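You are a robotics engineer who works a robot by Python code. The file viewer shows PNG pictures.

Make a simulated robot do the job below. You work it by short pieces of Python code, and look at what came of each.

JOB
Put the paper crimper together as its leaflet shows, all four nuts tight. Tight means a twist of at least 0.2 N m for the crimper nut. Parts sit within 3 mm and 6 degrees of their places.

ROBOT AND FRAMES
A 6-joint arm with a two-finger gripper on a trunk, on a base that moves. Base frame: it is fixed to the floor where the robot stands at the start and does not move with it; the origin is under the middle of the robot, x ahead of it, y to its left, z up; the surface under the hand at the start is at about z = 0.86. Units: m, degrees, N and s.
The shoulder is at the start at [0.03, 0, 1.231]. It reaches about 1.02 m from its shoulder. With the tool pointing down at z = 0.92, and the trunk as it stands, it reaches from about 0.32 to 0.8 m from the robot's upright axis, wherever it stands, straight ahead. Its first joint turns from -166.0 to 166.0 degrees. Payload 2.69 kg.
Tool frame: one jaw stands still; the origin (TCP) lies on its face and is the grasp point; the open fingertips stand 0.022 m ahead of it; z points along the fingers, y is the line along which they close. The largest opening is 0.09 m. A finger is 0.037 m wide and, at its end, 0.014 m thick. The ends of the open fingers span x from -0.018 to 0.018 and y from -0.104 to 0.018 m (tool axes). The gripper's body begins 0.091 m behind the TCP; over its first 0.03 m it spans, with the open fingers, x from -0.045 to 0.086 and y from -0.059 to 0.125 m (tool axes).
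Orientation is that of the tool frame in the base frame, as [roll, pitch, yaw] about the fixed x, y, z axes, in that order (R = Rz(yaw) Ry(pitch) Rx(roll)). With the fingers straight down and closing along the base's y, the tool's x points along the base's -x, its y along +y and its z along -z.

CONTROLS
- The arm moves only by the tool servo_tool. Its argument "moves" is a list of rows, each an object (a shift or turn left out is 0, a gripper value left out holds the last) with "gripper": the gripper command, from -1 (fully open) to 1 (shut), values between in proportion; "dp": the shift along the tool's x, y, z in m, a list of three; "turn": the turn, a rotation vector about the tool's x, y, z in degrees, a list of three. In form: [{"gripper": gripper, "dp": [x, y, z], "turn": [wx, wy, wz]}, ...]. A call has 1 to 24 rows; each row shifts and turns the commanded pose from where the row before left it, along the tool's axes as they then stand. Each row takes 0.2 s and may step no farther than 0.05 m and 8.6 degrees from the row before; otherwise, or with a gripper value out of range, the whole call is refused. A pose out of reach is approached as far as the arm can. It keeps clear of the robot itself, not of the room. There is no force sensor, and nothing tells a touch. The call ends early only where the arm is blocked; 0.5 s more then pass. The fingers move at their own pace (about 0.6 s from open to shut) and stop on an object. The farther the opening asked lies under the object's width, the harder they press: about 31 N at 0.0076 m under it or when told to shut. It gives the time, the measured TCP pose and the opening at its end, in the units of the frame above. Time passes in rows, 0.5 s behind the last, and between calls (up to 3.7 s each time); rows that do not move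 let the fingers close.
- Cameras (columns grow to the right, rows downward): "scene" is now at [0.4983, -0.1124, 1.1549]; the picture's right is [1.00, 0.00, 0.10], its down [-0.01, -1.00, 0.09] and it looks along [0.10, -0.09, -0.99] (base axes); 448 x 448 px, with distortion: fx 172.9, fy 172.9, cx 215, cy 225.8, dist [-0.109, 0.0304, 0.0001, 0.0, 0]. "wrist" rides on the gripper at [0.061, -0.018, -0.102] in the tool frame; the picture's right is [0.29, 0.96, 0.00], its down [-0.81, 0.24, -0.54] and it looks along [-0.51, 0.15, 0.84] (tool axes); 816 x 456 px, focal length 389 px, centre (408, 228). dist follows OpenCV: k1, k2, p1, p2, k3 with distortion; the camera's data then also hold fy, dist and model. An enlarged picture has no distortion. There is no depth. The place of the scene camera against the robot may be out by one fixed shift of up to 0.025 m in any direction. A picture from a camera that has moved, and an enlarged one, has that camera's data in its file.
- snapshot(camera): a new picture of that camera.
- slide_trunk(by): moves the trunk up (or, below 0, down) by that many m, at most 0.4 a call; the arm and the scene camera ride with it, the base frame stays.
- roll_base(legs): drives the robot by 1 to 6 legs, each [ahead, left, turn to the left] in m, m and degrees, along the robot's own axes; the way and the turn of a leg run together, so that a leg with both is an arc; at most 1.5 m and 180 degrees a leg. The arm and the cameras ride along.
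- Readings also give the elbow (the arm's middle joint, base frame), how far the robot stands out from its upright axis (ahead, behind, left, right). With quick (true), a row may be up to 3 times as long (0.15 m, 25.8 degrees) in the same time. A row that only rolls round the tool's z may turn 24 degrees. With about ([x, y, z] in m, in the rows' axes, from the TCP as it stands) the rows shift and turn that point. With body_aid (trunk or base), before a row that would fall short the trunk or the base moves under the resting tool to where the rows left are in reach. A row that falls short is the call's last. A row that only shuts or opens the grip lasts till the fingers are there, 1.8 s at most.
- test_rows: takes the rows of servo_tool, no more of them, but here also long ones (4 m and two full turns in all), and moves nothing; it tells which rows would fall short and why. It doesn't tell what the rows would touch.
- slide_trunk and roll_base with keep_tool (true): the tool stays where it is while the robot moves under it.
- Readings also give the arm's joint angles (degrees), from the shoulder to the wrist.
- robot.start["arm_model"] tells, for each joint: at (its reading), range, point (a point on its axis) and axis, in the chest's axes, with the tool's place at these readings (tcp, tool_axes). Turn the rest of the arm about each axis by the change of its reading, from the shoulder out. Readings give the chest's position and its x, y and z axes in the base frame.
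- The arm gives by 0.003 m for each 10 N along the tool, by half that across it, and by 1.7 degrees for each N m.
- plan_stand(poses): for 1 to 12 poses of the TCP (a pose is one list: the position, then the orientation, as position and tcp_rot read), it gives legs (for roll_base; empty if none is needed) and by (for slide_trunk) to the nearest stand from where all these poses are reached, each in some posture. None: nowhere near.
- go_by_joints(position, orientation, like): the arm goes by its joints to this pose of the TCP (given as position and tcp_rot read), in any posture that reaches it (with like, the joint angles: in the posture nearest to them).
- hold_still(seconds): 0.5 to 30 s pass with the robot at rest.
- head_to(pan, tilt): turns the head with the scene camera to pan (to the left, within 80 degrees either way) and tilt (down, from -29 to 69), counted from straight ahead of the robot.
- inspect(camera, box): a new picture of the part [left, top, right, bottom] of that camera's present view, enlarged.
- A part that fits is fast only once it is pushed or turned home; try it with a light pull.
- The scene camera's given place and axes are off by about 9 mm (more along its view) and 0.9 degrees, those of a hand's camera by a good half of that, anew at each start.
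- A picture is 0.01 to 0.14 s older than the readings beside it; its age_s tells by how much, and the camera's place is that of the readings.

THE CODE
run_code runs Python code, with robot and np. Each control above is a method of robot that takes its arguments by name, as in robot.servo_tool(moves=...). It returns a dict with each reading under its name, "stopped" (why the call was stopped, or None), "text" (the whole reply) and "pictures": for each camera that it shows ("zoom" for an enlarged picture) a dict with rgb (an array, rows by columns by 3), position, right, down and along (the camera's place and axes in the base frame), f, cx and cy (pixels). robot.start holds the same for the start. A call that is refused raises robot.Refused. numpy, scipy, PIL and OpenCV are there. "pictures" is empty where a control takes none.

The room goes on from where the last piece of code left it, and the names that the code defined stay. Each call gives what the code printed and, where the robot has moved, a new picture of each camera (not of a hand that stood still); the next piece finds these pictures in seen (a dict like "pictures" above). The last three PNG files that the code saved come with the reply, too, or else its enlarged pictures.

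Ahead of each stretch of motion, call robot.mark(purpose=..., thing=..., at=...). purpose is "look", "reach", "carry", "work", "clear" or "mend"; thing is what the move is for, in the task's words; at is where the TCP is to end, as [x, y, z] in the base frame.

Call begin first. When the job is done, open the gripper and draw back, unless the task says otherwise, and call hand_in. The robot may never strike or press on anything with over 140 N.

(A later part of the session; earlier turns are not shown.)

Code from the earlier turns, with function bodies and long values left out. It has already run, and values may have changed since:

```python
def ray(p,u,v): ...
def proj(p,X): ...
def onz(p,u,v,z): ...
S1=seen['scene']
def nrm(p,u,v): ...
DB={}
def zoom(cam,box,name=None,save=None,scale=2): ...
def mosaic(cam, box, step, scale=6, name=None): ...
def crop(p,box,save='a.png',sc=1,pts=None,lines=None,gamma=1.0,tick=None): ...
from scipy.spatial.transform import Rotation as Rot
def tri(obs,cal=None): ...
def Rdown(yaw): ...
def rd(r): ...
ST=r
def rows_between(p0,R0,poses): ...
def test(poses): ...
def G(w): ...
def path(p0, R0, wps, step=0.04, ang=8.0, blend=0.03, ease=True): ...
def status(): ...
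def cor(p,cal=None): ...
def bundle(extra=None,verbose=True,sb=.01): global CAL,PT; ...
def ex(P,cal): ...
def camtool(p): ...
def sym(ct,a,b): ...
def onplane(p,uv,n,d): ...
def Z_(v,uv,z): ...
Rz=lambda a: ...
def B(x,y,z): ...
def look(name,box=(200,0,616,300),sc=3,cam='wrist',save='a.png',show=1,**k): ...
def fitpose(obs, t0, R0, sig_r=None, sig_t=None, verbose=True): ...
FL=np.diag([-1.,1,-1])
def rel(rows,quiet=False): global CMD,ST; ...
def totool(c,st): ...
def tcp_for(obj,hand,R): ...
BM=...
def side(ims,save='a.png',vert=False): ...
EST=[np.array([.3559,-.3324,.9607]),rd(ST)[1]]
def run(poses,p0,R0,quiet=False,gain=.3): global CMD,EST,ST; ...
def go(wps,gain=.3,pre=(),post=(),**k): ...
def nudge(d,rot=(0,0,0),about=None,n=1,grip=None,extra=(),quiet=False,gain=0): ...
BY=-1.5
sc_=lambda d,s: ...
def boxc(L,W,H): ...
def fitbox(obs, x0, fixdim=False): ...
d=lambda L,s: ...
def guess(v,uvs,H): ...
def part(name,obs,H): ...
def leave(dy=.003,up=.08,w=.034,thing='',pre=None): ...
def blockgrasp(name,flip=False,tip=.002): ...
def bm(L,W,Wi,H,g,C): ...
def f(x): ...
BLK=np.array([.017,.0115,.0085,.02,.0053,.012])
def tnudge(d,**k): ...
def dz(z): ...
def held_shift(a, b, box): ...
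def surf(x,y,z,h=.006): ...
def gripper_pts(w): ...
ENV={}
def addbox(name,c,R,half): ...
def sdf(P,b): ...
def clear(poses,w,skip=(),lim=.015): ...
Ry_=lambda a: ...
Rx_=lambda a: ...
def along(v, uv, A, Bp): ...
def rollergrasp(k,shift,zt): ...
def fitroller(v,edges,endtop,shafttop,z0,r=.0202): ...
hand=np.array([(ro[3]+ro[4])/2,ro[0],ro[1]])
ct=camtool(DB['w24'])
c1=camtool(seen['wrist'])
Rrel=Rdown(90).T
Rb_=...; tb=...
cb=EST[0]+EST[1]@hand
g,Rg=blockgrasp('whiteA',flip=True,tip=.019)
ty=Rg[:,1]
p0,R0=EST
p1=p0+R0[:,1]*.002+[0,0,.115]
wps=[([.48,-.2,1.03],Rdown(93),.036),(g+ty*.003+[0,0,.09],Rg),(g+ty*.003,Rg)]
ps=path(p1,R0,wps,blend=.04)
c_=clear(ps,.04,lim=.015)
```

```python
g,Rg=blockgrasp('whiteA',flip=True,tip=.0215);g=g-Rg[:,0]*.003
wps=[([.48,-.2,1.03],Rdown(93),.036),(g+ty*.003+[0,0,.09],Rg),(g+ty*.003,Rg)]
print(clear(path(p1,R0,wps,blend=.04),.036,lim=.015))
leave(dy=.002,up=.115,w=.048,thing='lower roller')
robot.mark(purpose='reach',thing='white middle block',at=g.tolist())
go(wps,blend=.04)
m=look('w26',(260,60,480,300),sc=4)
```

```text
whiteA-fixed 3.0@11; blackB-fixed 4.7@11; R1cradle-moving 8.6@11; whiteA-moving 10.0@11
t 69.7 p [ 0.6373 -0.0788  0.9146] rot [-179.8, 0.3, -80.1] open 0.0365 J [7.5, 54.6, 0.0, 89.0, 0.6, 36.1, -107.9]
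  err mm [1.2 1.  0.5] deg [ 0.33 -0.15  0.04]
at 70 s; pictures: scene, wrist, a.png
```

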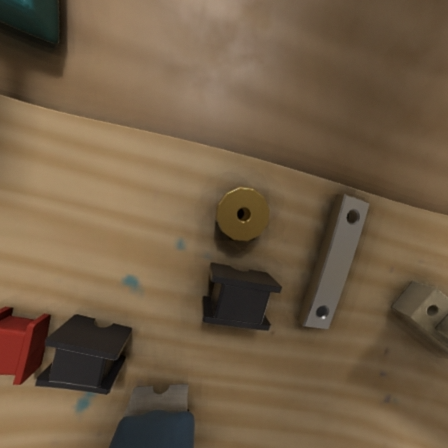

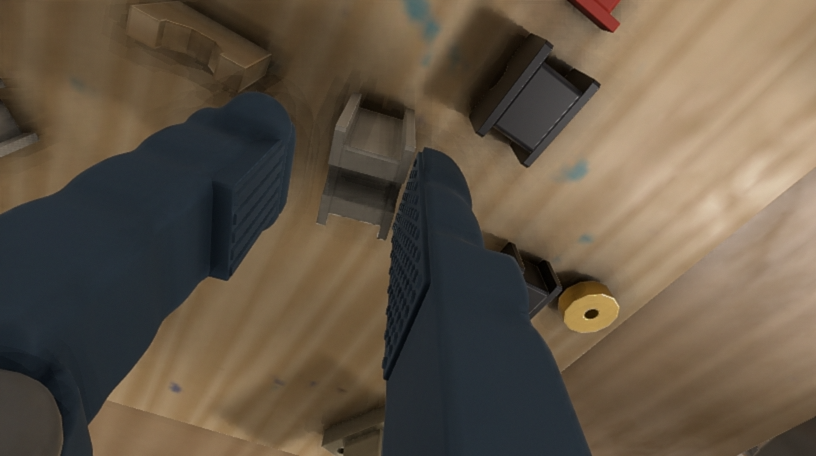

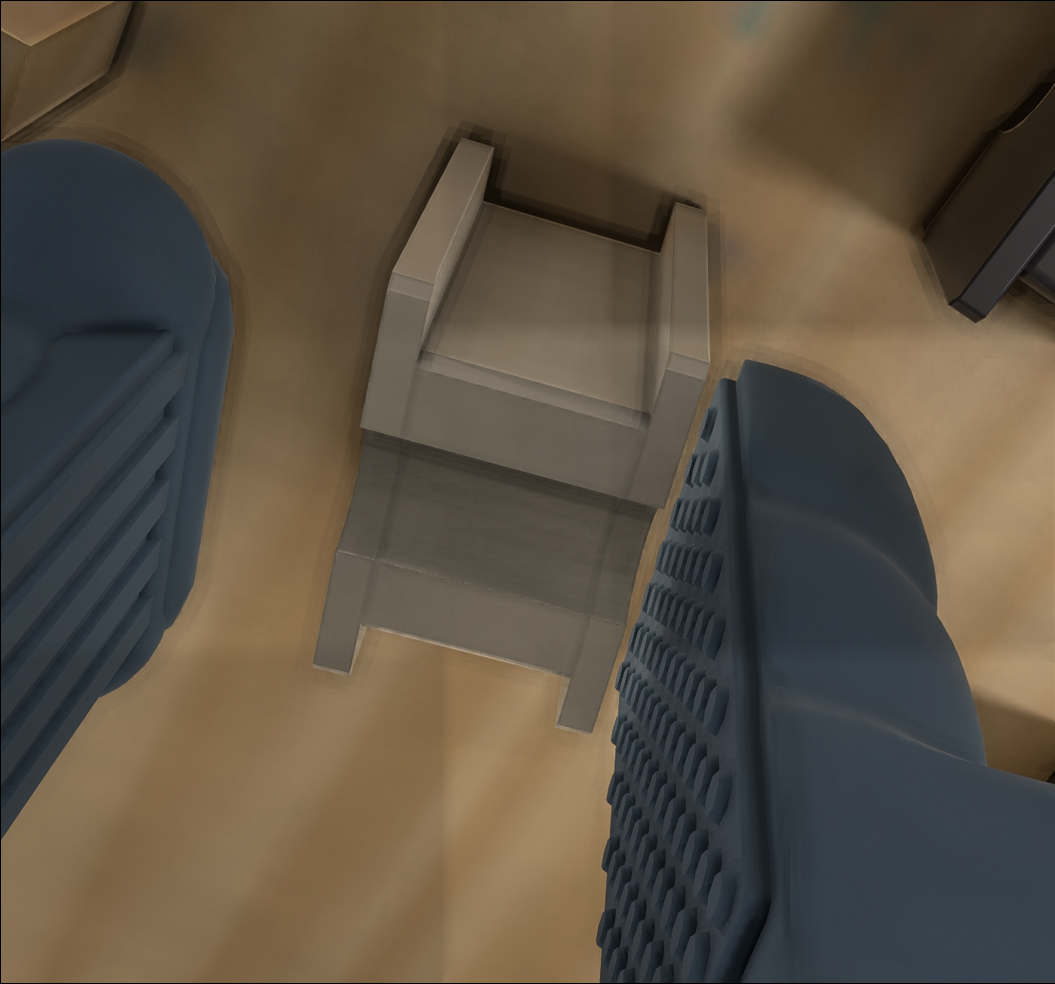

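```python
WH=BLK.copy();WH[3]=.04
uv=np.array([(389,290),(427,301),(668,368),(706,379),(361,428),(665,508),(337,550),(624,623),(314,664),(350,673),(556,725),(592,733),(461,138),(706,209),(418,368),(647,431),(366,625),(571,676),(483,202),(660,252)],float)
t,R=fitpose([(camtool(DB['w26']),bm(*WH),uv)],np.array([0,-.014,.044]),FL,sig_r=[.3,.3,3])
yaw=np.degrees(Rot.from_matrix(R@FL.T).as_rotvec())[2]
nudge(EST[1]@np.array([0,t[1]+.0113,.0005]),(0,0,-yaw),grip=G(.03),extra=[([0,0,0],1)])
m=look('w27',(260,60,480,300),sc=4)
```

```text
fit t [  3.76 -13.2   43.51] rot [ 0.04  0.36 -0.54] res [-1. -1.  4.  1. -2. -0. -0.  0.  0. -1. -1.  1. -0.  1.  3.  2.  0.  1.  1.  1.  1. -1.  0. -0.  1. -0. -0.  2. -1. -1. -0. -1. -4. -3.  1. -1. -1.
 -1. -0.  1.  0.  2. -0.]
t 70.3 p [ 0.6391 -0.0791  0.9138] rot [-179.9, 0.2, -79.7] open 0.0223 J [7.5, 54.9, 0.0, 88.5, 0.6, 36.4, -108.4]
  err mm [0.8 0.  0.1] deg [ 0.12 -0.02 -0.11]
at 70 s; pictures: scene, wrist, a.png
```

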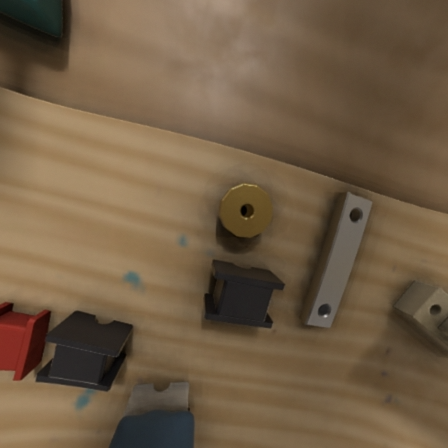

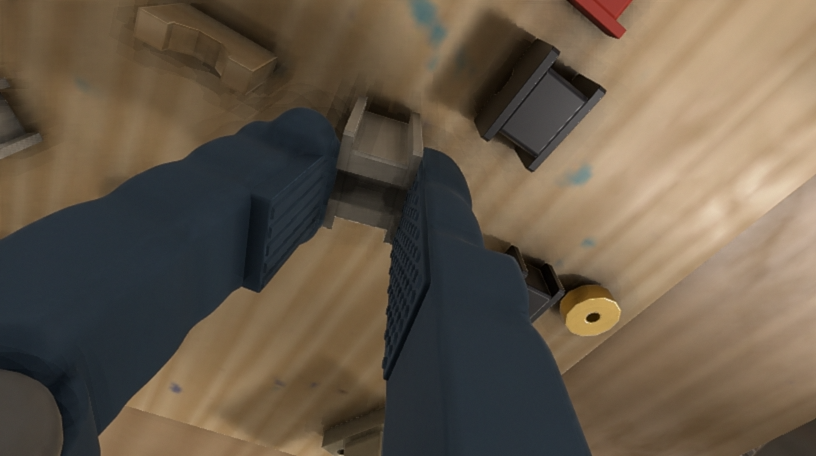

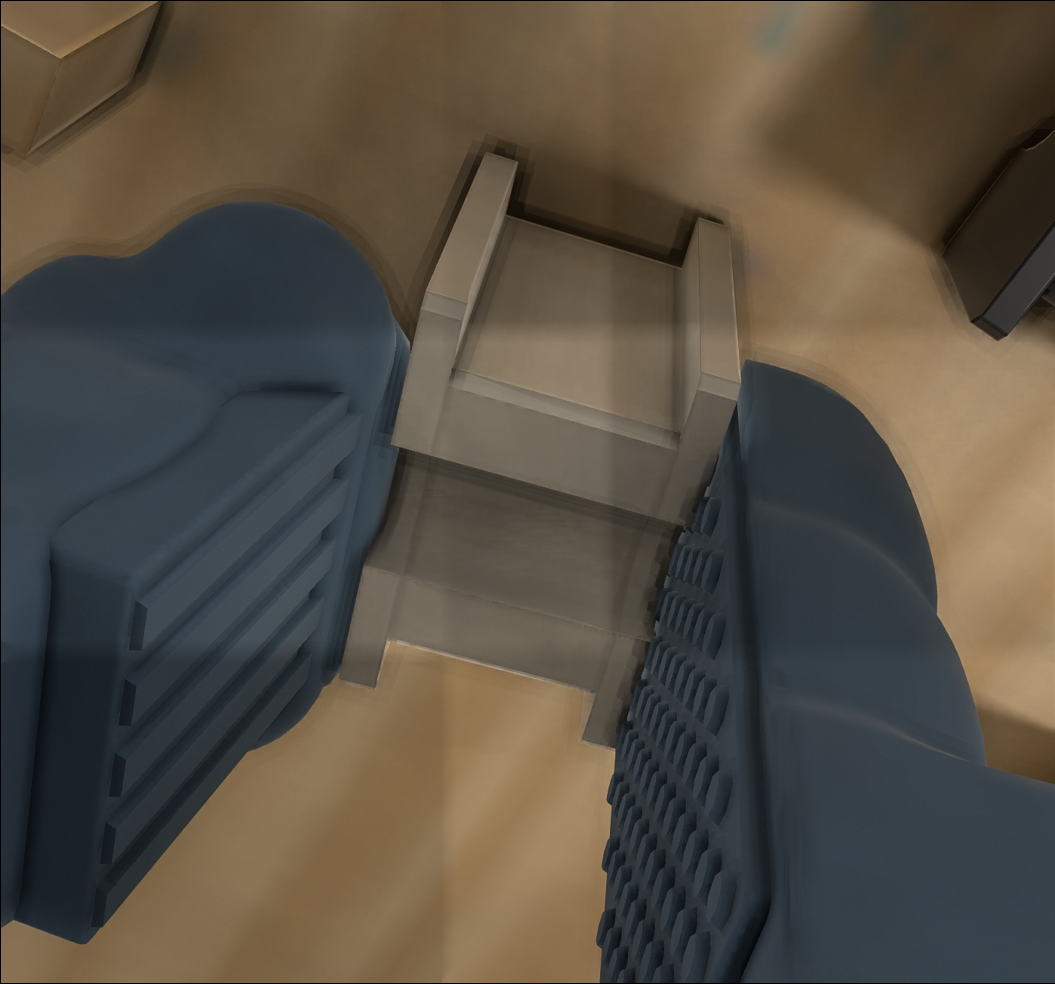

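```python
I3=[0,1,2,3,4,6,8,9,10,12,13,14,15,16,17,18,19]
uv=np.array([(422,309),(460,319),(699,390),(737,400),(391,444),(365,566),(340,678),(375,688),(582,740),(486,152),(726,224),(450,386),(677,450),(391,639),(596,692),(508,215),(683,267)],float)
hand,Rh=fitpose([(camtool(DB['w27']),bm(*WH)[I3],uv)],np.array([.003,-.0115,.043]),FL,sig_r=[1,1,1])
ENV.pop('whiteA')
def carry(tgt,Rb,lift,thing,final,mid=None,w=.023,skip=(),over=.04):
    p,R=EST
    wps=[(p+[0,0,lift],R)]+(mid or [])+[(tgt+[0,0,over],Rb),(tgt,Rb)]
    print('clear:',clear(path(p,R,wps,blend=.03),w,skip=('board','bench')+tuple(skip),lim=.01))
    robot.mark(purpose='carry',thing=thing,at=(tgt-[0,0,final]).tolist())
    go(wps,blend=.03)
Rb=Rdown(BY+.3);tgt=tcp_for(B(0.0005,-.0805,.105+.004),hand,Rb)
carry(tgt,Rb,.09,'white middle block',.074,mid=[([.5,-.22,1.06],Rdown(40))])
m=look('w28',(260,20,480,300),sc=4)
```

```text
fit t [  3.3  -10.92  43.06] rot [ 0.2   0.5  -0.03] res [-0. -0.  4.  2. -2. -2.  0. -0.  1.  1. -0.  1. -0.  1.  2.  1. -1. -0.  0. -1.  3.  2. -1. -0. -0. -0. -2. -1.  1. -1. -2. -1. -1.  0.  0.  1. -0.]
clear: 
t 74.2 p [ 0.3833 -0.331   1.0284] rot [179.8, 0.0, 178.7] open 0.0223 J [43.2, 30.9, 0.0, 115.7, 0.3, 33.4, -42.2]
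  err mm [ 0.1 -1.3  0.3] deg [ 0.2 -0.  -0.1]
at 74 s; pictures: scene, wrist, a.png
```

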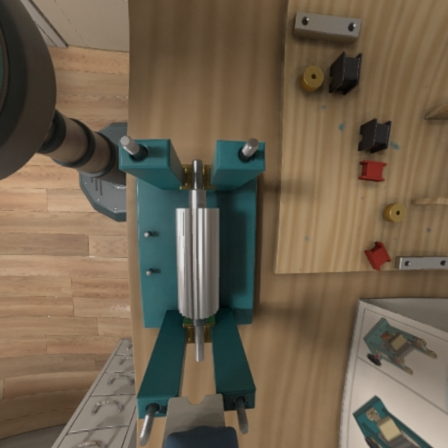

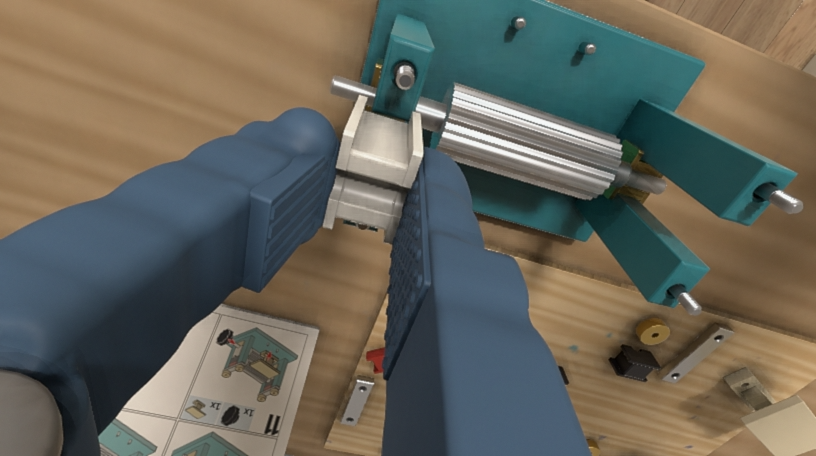

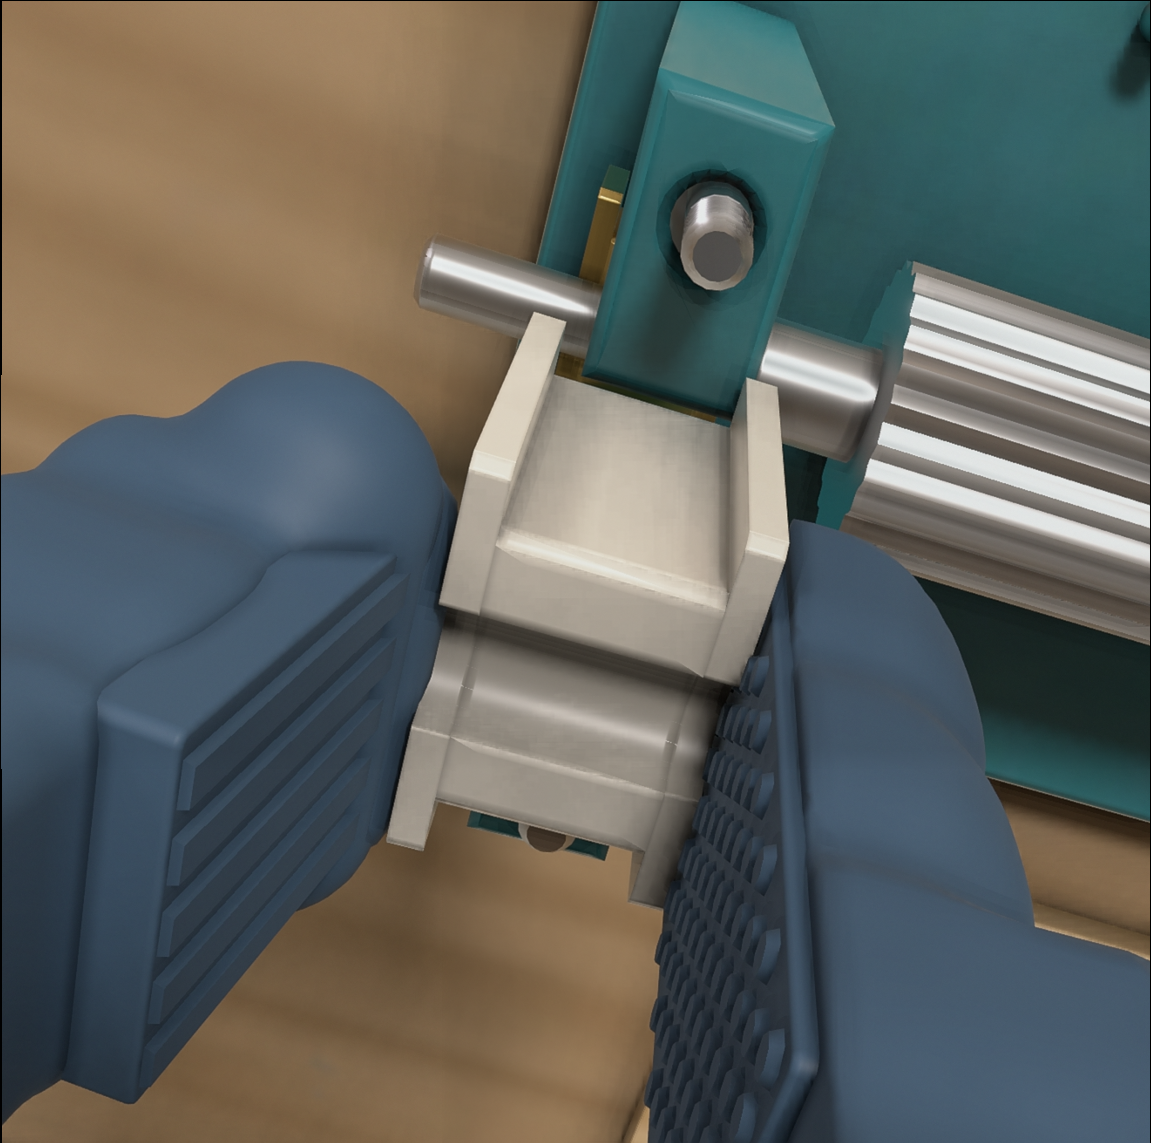

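```python
Mf=np.array([[-39.8,-7.8,-.7],[-39.8,7.8,-.7],[39.7,-7.7,-.3],[39.7,7.7,-.3],[-29,0,0],[29,0,0]])/1e3
def slotfit(v,uv,Rrel=FL,idx=None):
    idx=idx or list(range(len(uv)))
    tf,Rf=fitpose([(camtool(DB[v]),Mf[idx],uv)],hand+[0,0,.004],Rrel,sig_r=[.3,.3,3])
    off=Rf.T@(tf-hand);rot=np.degrees(Rot.from_matrix(Rh.T@Rf).as_rotvec());print('offset',np.round(off*1e3,2),'rot',np.round(rot,2));return off,rot,EST[1]@Rf
off,rot,Rw=slotfit('w28',[(659,68),(835,125),(468,825),(606,861),(712,225)])
```

```text
fit t [ 2.46 -9.06 44.89] rot [-0.02  0.12 -0.11] res [ 2. -1. -1.  0.  2.  1. -2. -1. -0. -0. -0.  1. -0.]
offset [ 0.85  1.86 -1.83] rot [ 0.22 -0.38  0.08]
at 74 s; pictures: none, as the robot has not moved
```

```python
def startin(off,rot,Rw,k=(1,1,1)):
    cb=EST[0]+EST[1]@hand
    return nudge(Rw@[off[0],off[1],0],Rw@(np.array(rot)*k),about=cb,extra=[dz(-.004),dz(-.005),dz(-.005)])
startin(off,rot,Rw,k=(.5,.7,1))
m=look('w29',(260,20,480,300),sc=4,show=.5)
print(held_shift('w28','w29',(470,520,740,820)))
```

```text
t 75.3 p [ 0.3844 -0.329   1.0134] rot [179.8, 0.4, 178.8] open 0.0223 J [43.1, 32.3, 0.0, 116.4, 0.9, 31.0, -42.6]
  err mm [ 0.5 -0.7 -0.8] deg [ 0.03 -0.13 -0.05]
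(0, 0, 1.0)
at 75 s; pictures: scene, wrist, a.png
```

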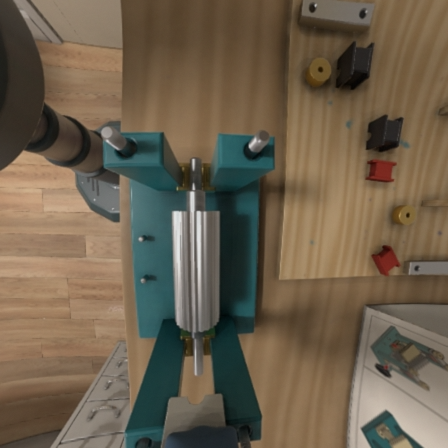

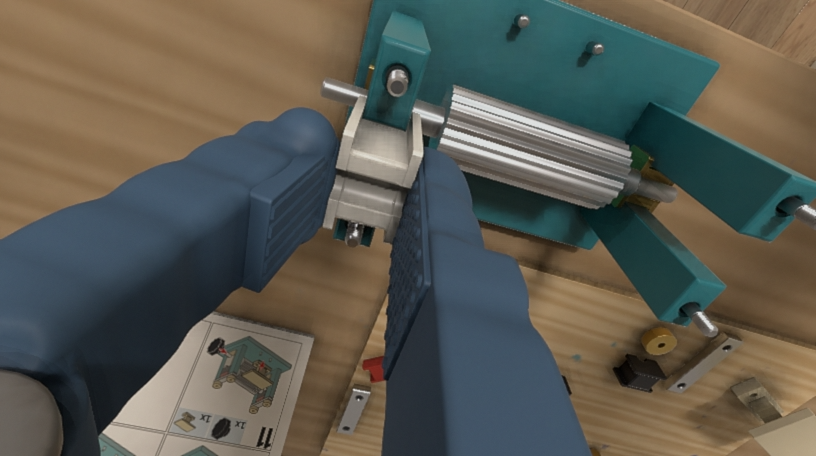

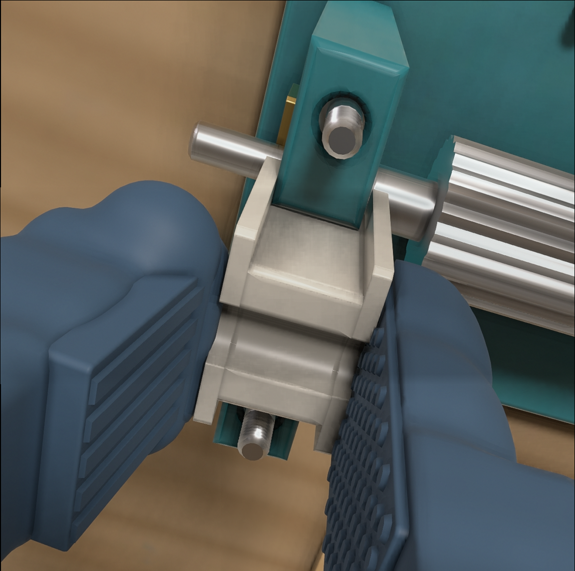

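```python
nudge([0,0,-.051],n=3,extra=[dz(-.007)])
m=look('w30',(260,20,600,330),sc=3,show=.7)
addbox('whiteR',B(0,-.08,.055),Rz(BY),[.017,.0115,.02])
g,Rg=blockgrasp('whiteB',flip=True,tip=.017);ty=Rg[:,1]
p0,R0=EST;p1=p0+R0[:,1]*.002+[0,0,.085]
wps=[([.5,-.23,1.035],Rdown(12)),(g+ty*.003+[-.01,0,.085],Rg),(g+ty*.003,Rg)]
ps=path(p1,R0,wps,blend=.04);print(g,len(ps),clear(ps,.036,lim=.025));print(test([(p1,R0)]+wps))
```

```text
t 76.4 p [ 0.3835 -0.3289  0.9571] rot [179.8, 0.4, 178.8] open 0.0223 J [43.1, 39.2, 0.0, 116.2, 1.0, 24.3, -42.8]
  err mm [-0.4 -0.6  0.9] deg [ 0.03 -0.13 -0.05]
[ 0.7817 -0.0129  0.9096] 16 R2shaft-moving -0.1@15; whiteB-fixed 3.0@15; whiteB-moving 10.0@15; board-fixed 17.0@15; n3-fixed 21.8@15; knob-fixed 22.4@15; bench-fixed 23.6@15
every row is in reach
at 76 s; pictures: scene, wrist, a.png
```

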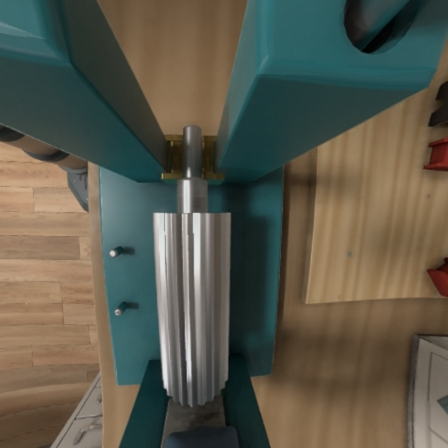

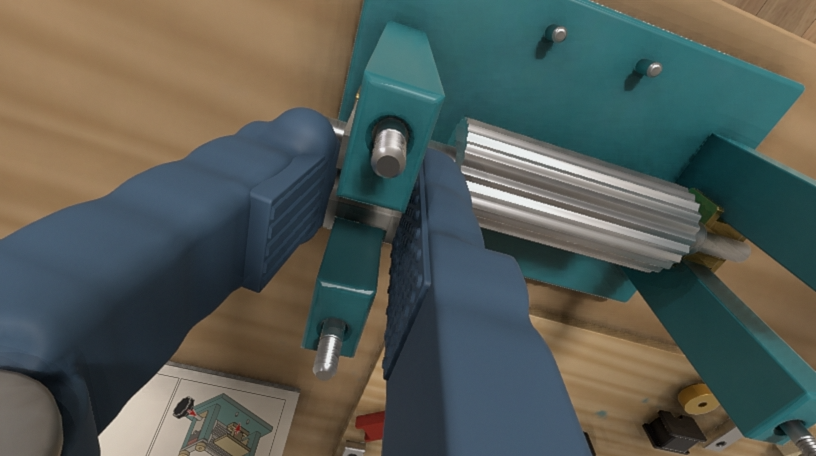

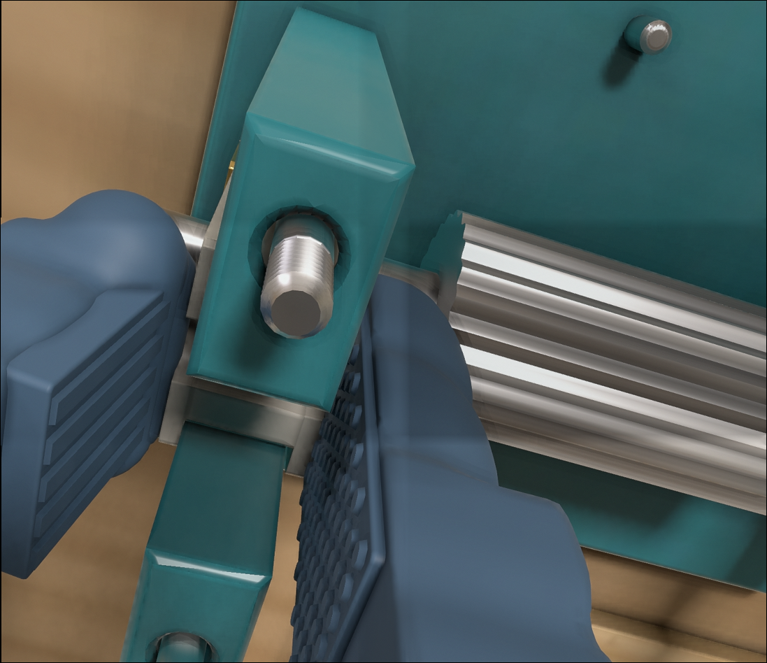

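```python
g,Rg=blockgrasp('whiteB',flip=True,tip=.0215);g=g-Rg[:,0]*.004
wps=[([.5,-.23,1.035],Rdown(12),.032),(g+ty*.003+[-.01,0,.085],Rg),(g+ty*.003,Rg)]
ps=path(p1,R0,wps,blend=.04);print(g,len(ps),clear(ps,.032,lim=.025))
leave(dy=.0015,up=.085,w=.036,thing='white middle block')
robot.mark(purpose='reach',thing='second white middle block',at=g.tolist())
go(wps,blend=.04)
m=look('w31',(260,60,480,300),sc=4)
```

```text
[ 0.7851 -0.0108  0.9141] 16 whiteB-fixed 3.0@15; R2shaft-moving 4.1@15; whiteB-moving 6.0@15; board-fixed 21.5@15; wall-body 22.1@15
STOPPED stopped in row 13: the arm was blocked; the commanded pose is now the measured one
t 81.1 p [ 0.7209 -0.0508  1.0048] rot [179.9, -0.5, -151.3] open 0.0319 J [4.2, 56.1, 0.0, 68.3, -0.3, 56.0, -32.8]
  err mm [-62.6 -42.5  90.7] deg [-0.17  0.48 -4.01]
at 81 s; pictures: scene, wrist, a.png
```

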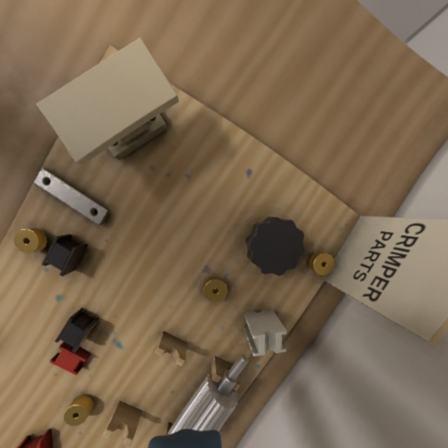

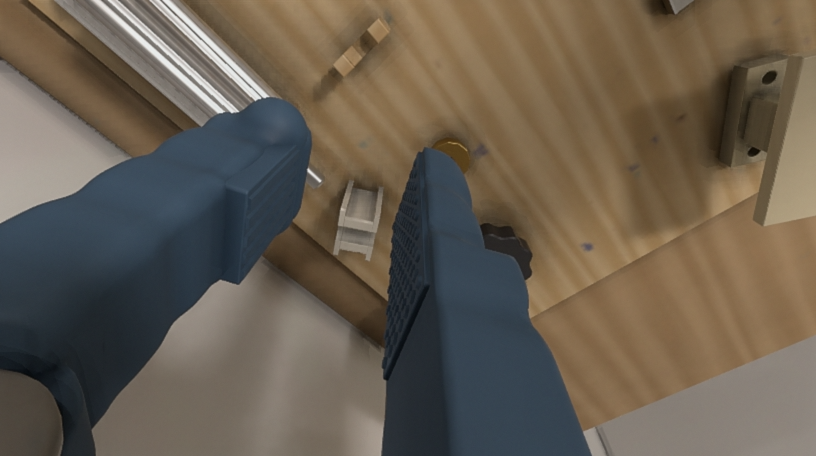

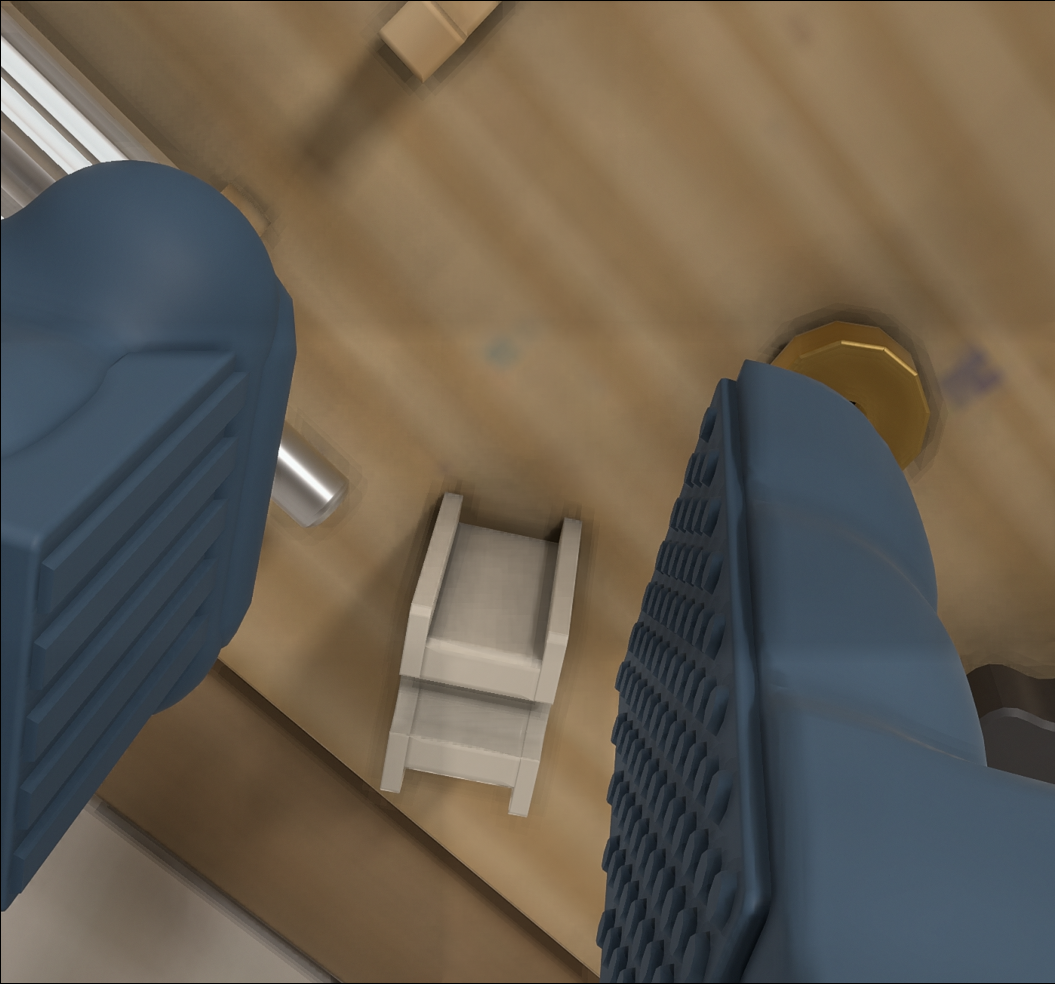

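```python
print(ST['text'])
for i in range(9,16): print(i+1,ps[i][0])
c1=cor(S1)
for uv in[(333,356),(274,408),(447,345),(310,448),(307,322),(278,403),(215,285),(245,440)]:
    o,dv=ray(c1,*uv);print(uv,dv/np.linalg.norm(dv),'at wall',onplane(c1,uv,Rz(-3)[:,0],Rz(-3)[:,0]@[.88,-.005,0]))
crop(S1,[150,150,448,448],'a.png',4,gamma=.7)
```

```text
t: 81.1
position: [0.7209, -0.0508, 1.0048]
tcp_rot: [179.9, -0.5, -151.3]
opening: 0.0319
joint angles: [4.2, 56.1, 0.0, 68.3, -0.3, 56.0, -32.8]
elbow: [0.3874, -0.0241, 1.4229]
joints allow a turn about the tool's z of: [200.0, -140.0]
trunk travel left (down, up): [-0.3, 0.24]
robot x, y, heading: [-0.0027, -0.0008, -0.1]
stands out: [0.772, 0.27, 0.27, 0.27]
chest position: [0.0047, -0.0011, 1.2311]
chest axes: [[1.0, 0.0001, -0.0039], [-0.0001, 1.0, 0.0003], [0.0039, -0.0003, 1.0]]
head pan, tilt: [-4.9, 5.0]
stopped in row 13: the arm was blocked; the commanded pose is now the measured one
10 [ 0.6723 -0.0903  1.0124]
11 [ 0.7027 -0.0656  1.0084]
12 [ 0.7331 -0.0409  1.0044]
13 [ 0.7605 -0.0192  0.9963]
14 [ 0.7758 -0.009   0.9717]
15 [ 0.7812 -0.0083  0.9336]
16 [ 0.7835 -0.0083  0.9141]
(333, 356) [ 0.4501 -0.8696  0.2031] at wall [ 0.8389 -0.7897  1.3405]
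(274, 408) [ 0.1428 -0.9639  0.2245] at wall [ 0.7798 -1.9175  1.6027]
(447, 345) [ 0.6922 -0.6557  0.3017] at wall [ 0.8545 -0.4924  1.3423]
(310, 448) [ 0.1852 -0.9221  0.3396] at wall [ 0.7987 -1.5556  1.705 ]
(307, 322) [ 0.4603 -0.8864  0.0497] at wall [ 0.839  -0.7878  1.2316]
(278, 403) [ 0.1662 -0.9611  0.2205] at wall [ 0.7898 -1.7262  1.5527]
(215, 285) [ 0.1705 -0.9247 -0.3405] at wall [ 0.7937 -1.6517  0.6545]
(245, 440) [-0.0066 -0.9713  0.2377] at wall [ 0.4702 -7.8244  3.0686]
at 81 s; pictures: a.png
```

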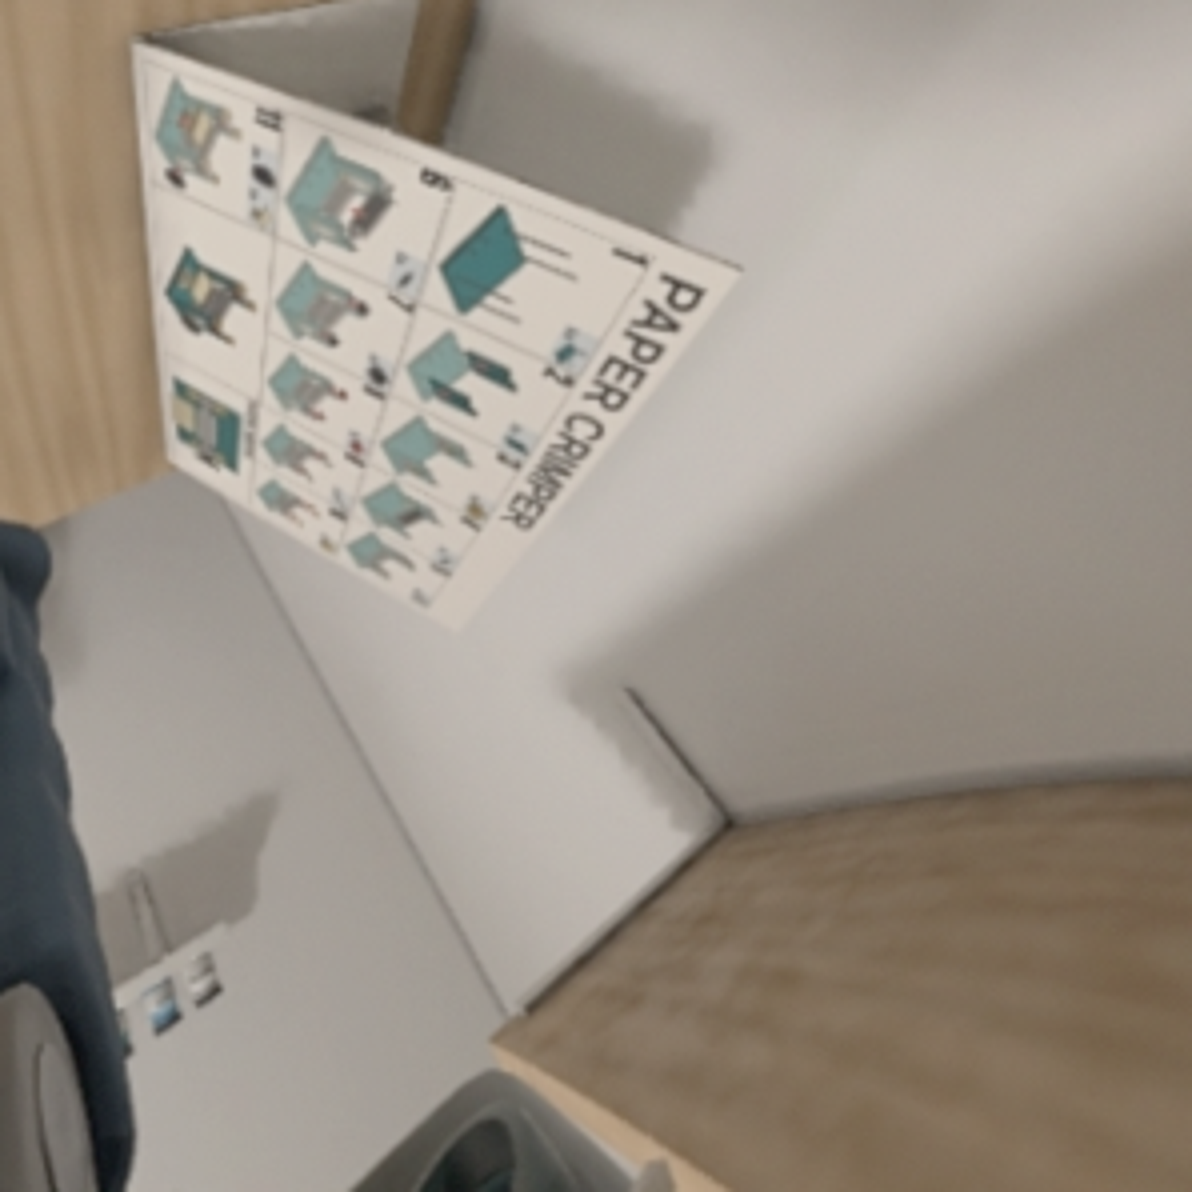

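```python
AM=robot.start['arm_model'];pts_=np.array(AM['point']);ax_=np.array(AM['axis'])
SH=np.array([.0018,-.0012,1.2303])+pts_[1]
La=np.linalg.norm(pts_[3]-pts_[1]);Lb=np.linalg.norm(pts_[5]-pts_[3]);Lw=np.linalg.norm(np.array(AM['tcp'])-pts_[5])
dl=np.arccos((pts_[5]-pts_[3])@ax_[4]/Lb/np.linalg.norm(ax_[4]));print(La,Lb,Lw,np.degrees(dl))
def armline(p,R):
    W=p-R[:,2]*Lw;dv=W-SH;r=np.hypot(dv[0],dv[1]);h=dv[:2]/r;D=min(np.linalg.norm(dv),La+Lb-1e-4)
    el=np.arctan2(dv[2],r)+np.arccos((La**2+D*D-Lb**2)/(2*La*D));E=SH+La*np.r_[h*np.cos(el),np.sin(el)]
    f=E-W;e2=np.arctan2(f[2],np.hypot(f[0],f[1]))+dl
    return W+np.linspace(0,.36,25)[:,None]*np.r_[-h*np.cos(e2),np.sin(e2)]
SHELF=(np.array([.655+.15,0,1.34+.15]),Rz(-3),np.array([.15,1.,.15]))
def shelf(poses): 
    d=[sdf(armline(q[0],q[1]),SHELF).min() for q in poses];return 'shelf %.0f@%d'%(min(d)*1e3,int(np.argmin(d)))
print([shelf([q]) for q in ps[9:]])
wps=[(g+ty*.003+[-.025,-.016,.05],Rg),(g+ty*.003+[0,0,.033],Rg),(g+ty*.003,Rg)]
ps=path(*EST,wps,blend=.015,step=.025);print(len(ps),clear(ps,.032,lim=.025),[shelf([q]) for q in ps])
```

```text
0.40749667483305924 0.37646038304182816 0.2380022899049503 6.042544616669262
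['shelf 54@0', 'shelf 46@0', 'shelf 40@0', 'shelf 45@0', 'shelf 64@0', 'shelf 93@0', 'shelf 109@0']
7 whiteB-fixed 3.0@5; R2shaft-moving 4.1@6; whiteB-moving 6.0@6; board-fixed 21.5@6; wall-body 22.1@5 ['shelf 45@0', 'shelf 53@0', 'shelf 62@0', 'shelf 72@0', 'shelf 85@0', 'shelf 101@0', 'shelf 109@0']
at 81 s; pictures: none, as the robot has not moved
```

```python
wps=[(EST[0]+[.002,.004,-.025],EST[1])]+wps
ps=path(*EST,wps,blend=.015,step=.025);print([shelf([q]) for q in ps])
robot.mark(purpose='mend',thing='second white middle block',at=g.tolist())
go(wps,blend=.015,step=.025)
m=look('w31',(260,60,480,300),sc=4)
```

```text
['shelf 49@0', 'shelf 58@0', 'shelf 62@0', 'shelf 70@0', 'shelf 84@0', 'shelf 100@0', 'shelf 109@0']
t 83.6 p [ 0.7835 -0.0094  0.9149] rot [-179.9, 0.0, -147.3] open 0.0319 J [0.7, 74.1, 0.0, 45.1, 0.0, 60.4, -33.4]
  err mm [ 0.  -1.1  0.8] deg [-0.08 -0.05 -0.01]
at 84 s; pictures: scene, wrist, a.png
```

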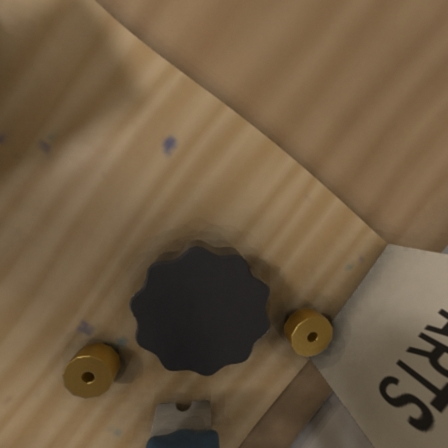

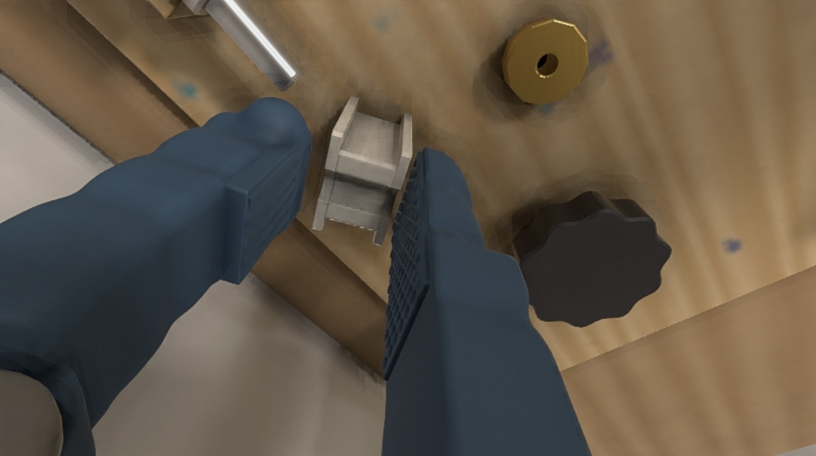

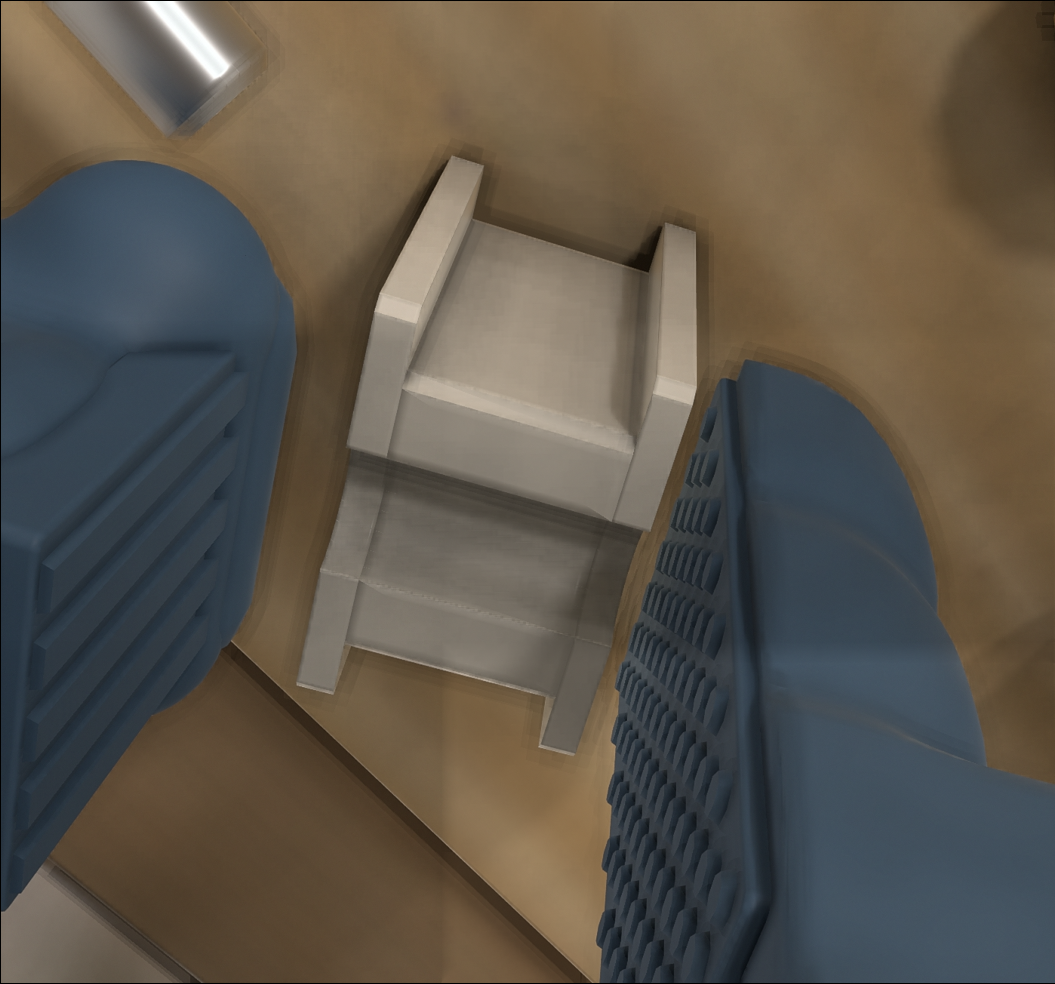

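```python
look('s31',(50,200,448,448),sc=4,cam='scene',save=None);look('w31f',(480,0,816,380),sc=3,save=None)
uv=np.array([(376,310),(414,321),(654,393),(693,404),(347,447),(650,530),(321,571),(611,646),(297,684),(334,693),(539,746),(574,754),(453,155),(696,231),(403,389),(633,453),(348,645),(555,697),(473,218),(650,273)],float)
t,R=fitpose([(camtool(DB['w31']),bm(*WH),uv)],np.array([0,-.014,.044]),FL,sig_r=[.3,.3,3])
yaw=np.degrees(Rot.from_matrix(R@FL.T).as_rotvec())[2]
robot.mark(purpose='reach',thing='second white middle block',at=g.tolist())
nudge(EST[1]@np.array([0,t[1]+.0113,.001]),(0,0,-yaw),grip=G(.028),extra=[([0,0,0],1)])
m=look('w32',(260,60,480,300),sc=4)
```

```text
fit t [  2.16 -13.8   42.28] rot [-0.1   0.12  0.19] res [-1.  0.  4.  2. -1. -1. -0. -0. -1.  0.  0.  2. -0. -1.  0.  2. -0. -1.  0. -0.  1. -0.  2.  1. -1.  0.  0.  0. -0. -1. -0.  1. -2. -3.  1. -1. -1.
  0. -0. -0. -0.  1.  0.]
t 84.3 p [ 0.784  -0.0108  0.9136] rot [-180.0, 0.0, -147.3] open 0.0231 J [0.8, 74.6, 0.0, 44.1, 0.0, 60.9, -33.6]
  err mm [-0.8 -0.1  0.3] deg [0.03 0.02 0.18]
at 84 s; pictures: scene, wrist, a.png
```

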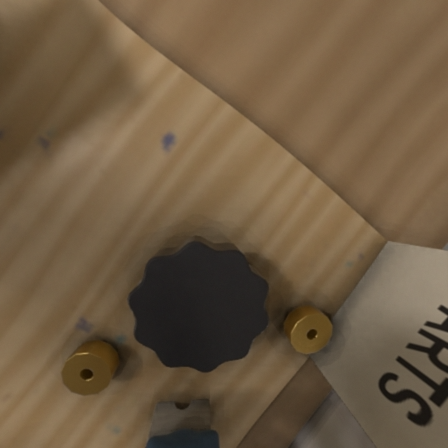

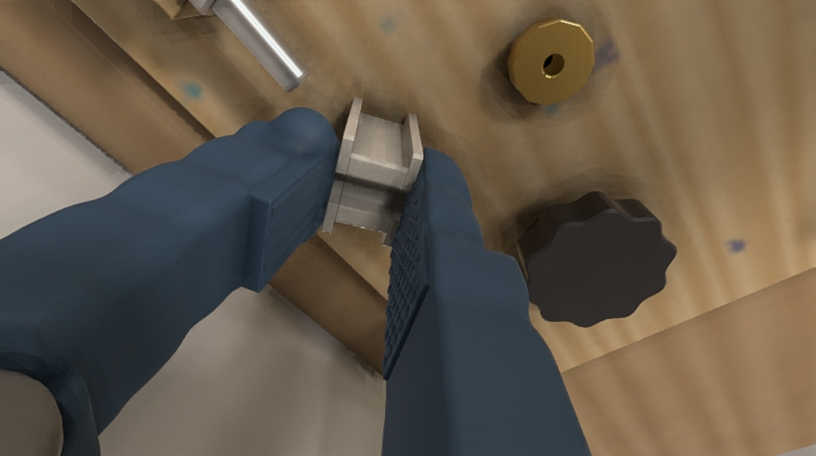

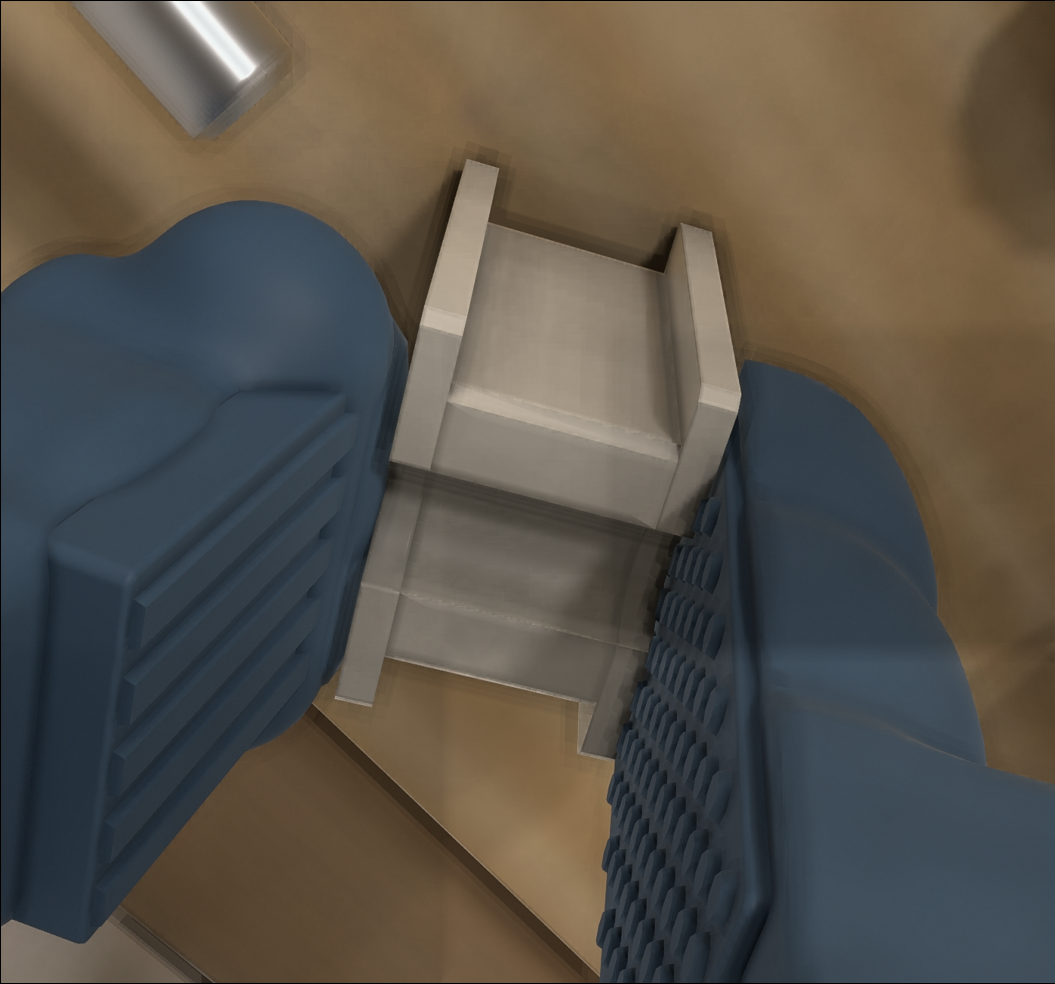

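```python
uv=np.array([(419,325),(460,336),(697,402),(737,412),(389,460),(361,585),(335,697),(373,706),(579,750),(467,159),(713,231),(447,401),(677,461),(383,655),(595,703),(488,222),(664,273)],float)
hand,Rh=fitpose([(camtool(DB['w32']),bm(*WH)[I3],uv)],np.array([.003,-.0115,.043]),FL,sig_r=[5,5,5])
ENV.pop('whiteB')
def carry(tgt,Rb,lift,thing,final,mid=None,w=.023,skip=(),over=.04,run_=True,step=.04):
    p,R=EST
    wps=[(p+[0,0,lift],R)]+(mid or [])+[(tgt+[0,0,over],Rb),(tgt,Rb)]
    ps=path(p,R,wps,blend=.03,step=step);sh=shelf(ps)
    print('clear:',clear(ps,w,skip=('board','bench')+tuple(skip),lim=.01),sh)
    if int(sh.split()[1].split('@')[0])<60 or not run_: print('not run');return
    robot.mark(purpose='carry',thing=thing,at=(tgt-[0,0,final]).tolist())
    go(wps,blend=.03,step=step)
Rb=Rdown(BY);tgt=tcp_for(B(0.0005,.08,.105+.005),hand,Rb)
carry(tgt,Rb,.04,'second white middle block',.075,mid=[([.68,-.03,.965],Rdown(28)),([.5,-.12,1.045],Rdown(10))],over=.03)
m=look('w33',(260,20,480,300),sc=4)
```

```text
fit t [  2.58 -12.44  41.79] rot [2.53 0.28 0.14] res [ 0. -1.  2.  0. -0. -1. -0. -0. -1.  1. -0. -1.  0. -0. -0. -1.  0.  2.  0. -1. -1.  0. -1.  0. -1.  1.  2. -1.  0.  0. -1. -0.  1.  0.  1.  0.  0.]
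clear:  shelf 70@2
t 88.3 p [ 0.3871 -0.1691  1.0268] rot [-180.0, -0.1, 178.7] open 0.0231 J [25.4, 23.3, 0.0, 131.7, 0.0, 24.9, -24.2]
  err mm [ 0.3 -1.3 -1. ] deg [0.  0.1 0.2]
at 88 s; pictures: scene, wrist, a.png
```

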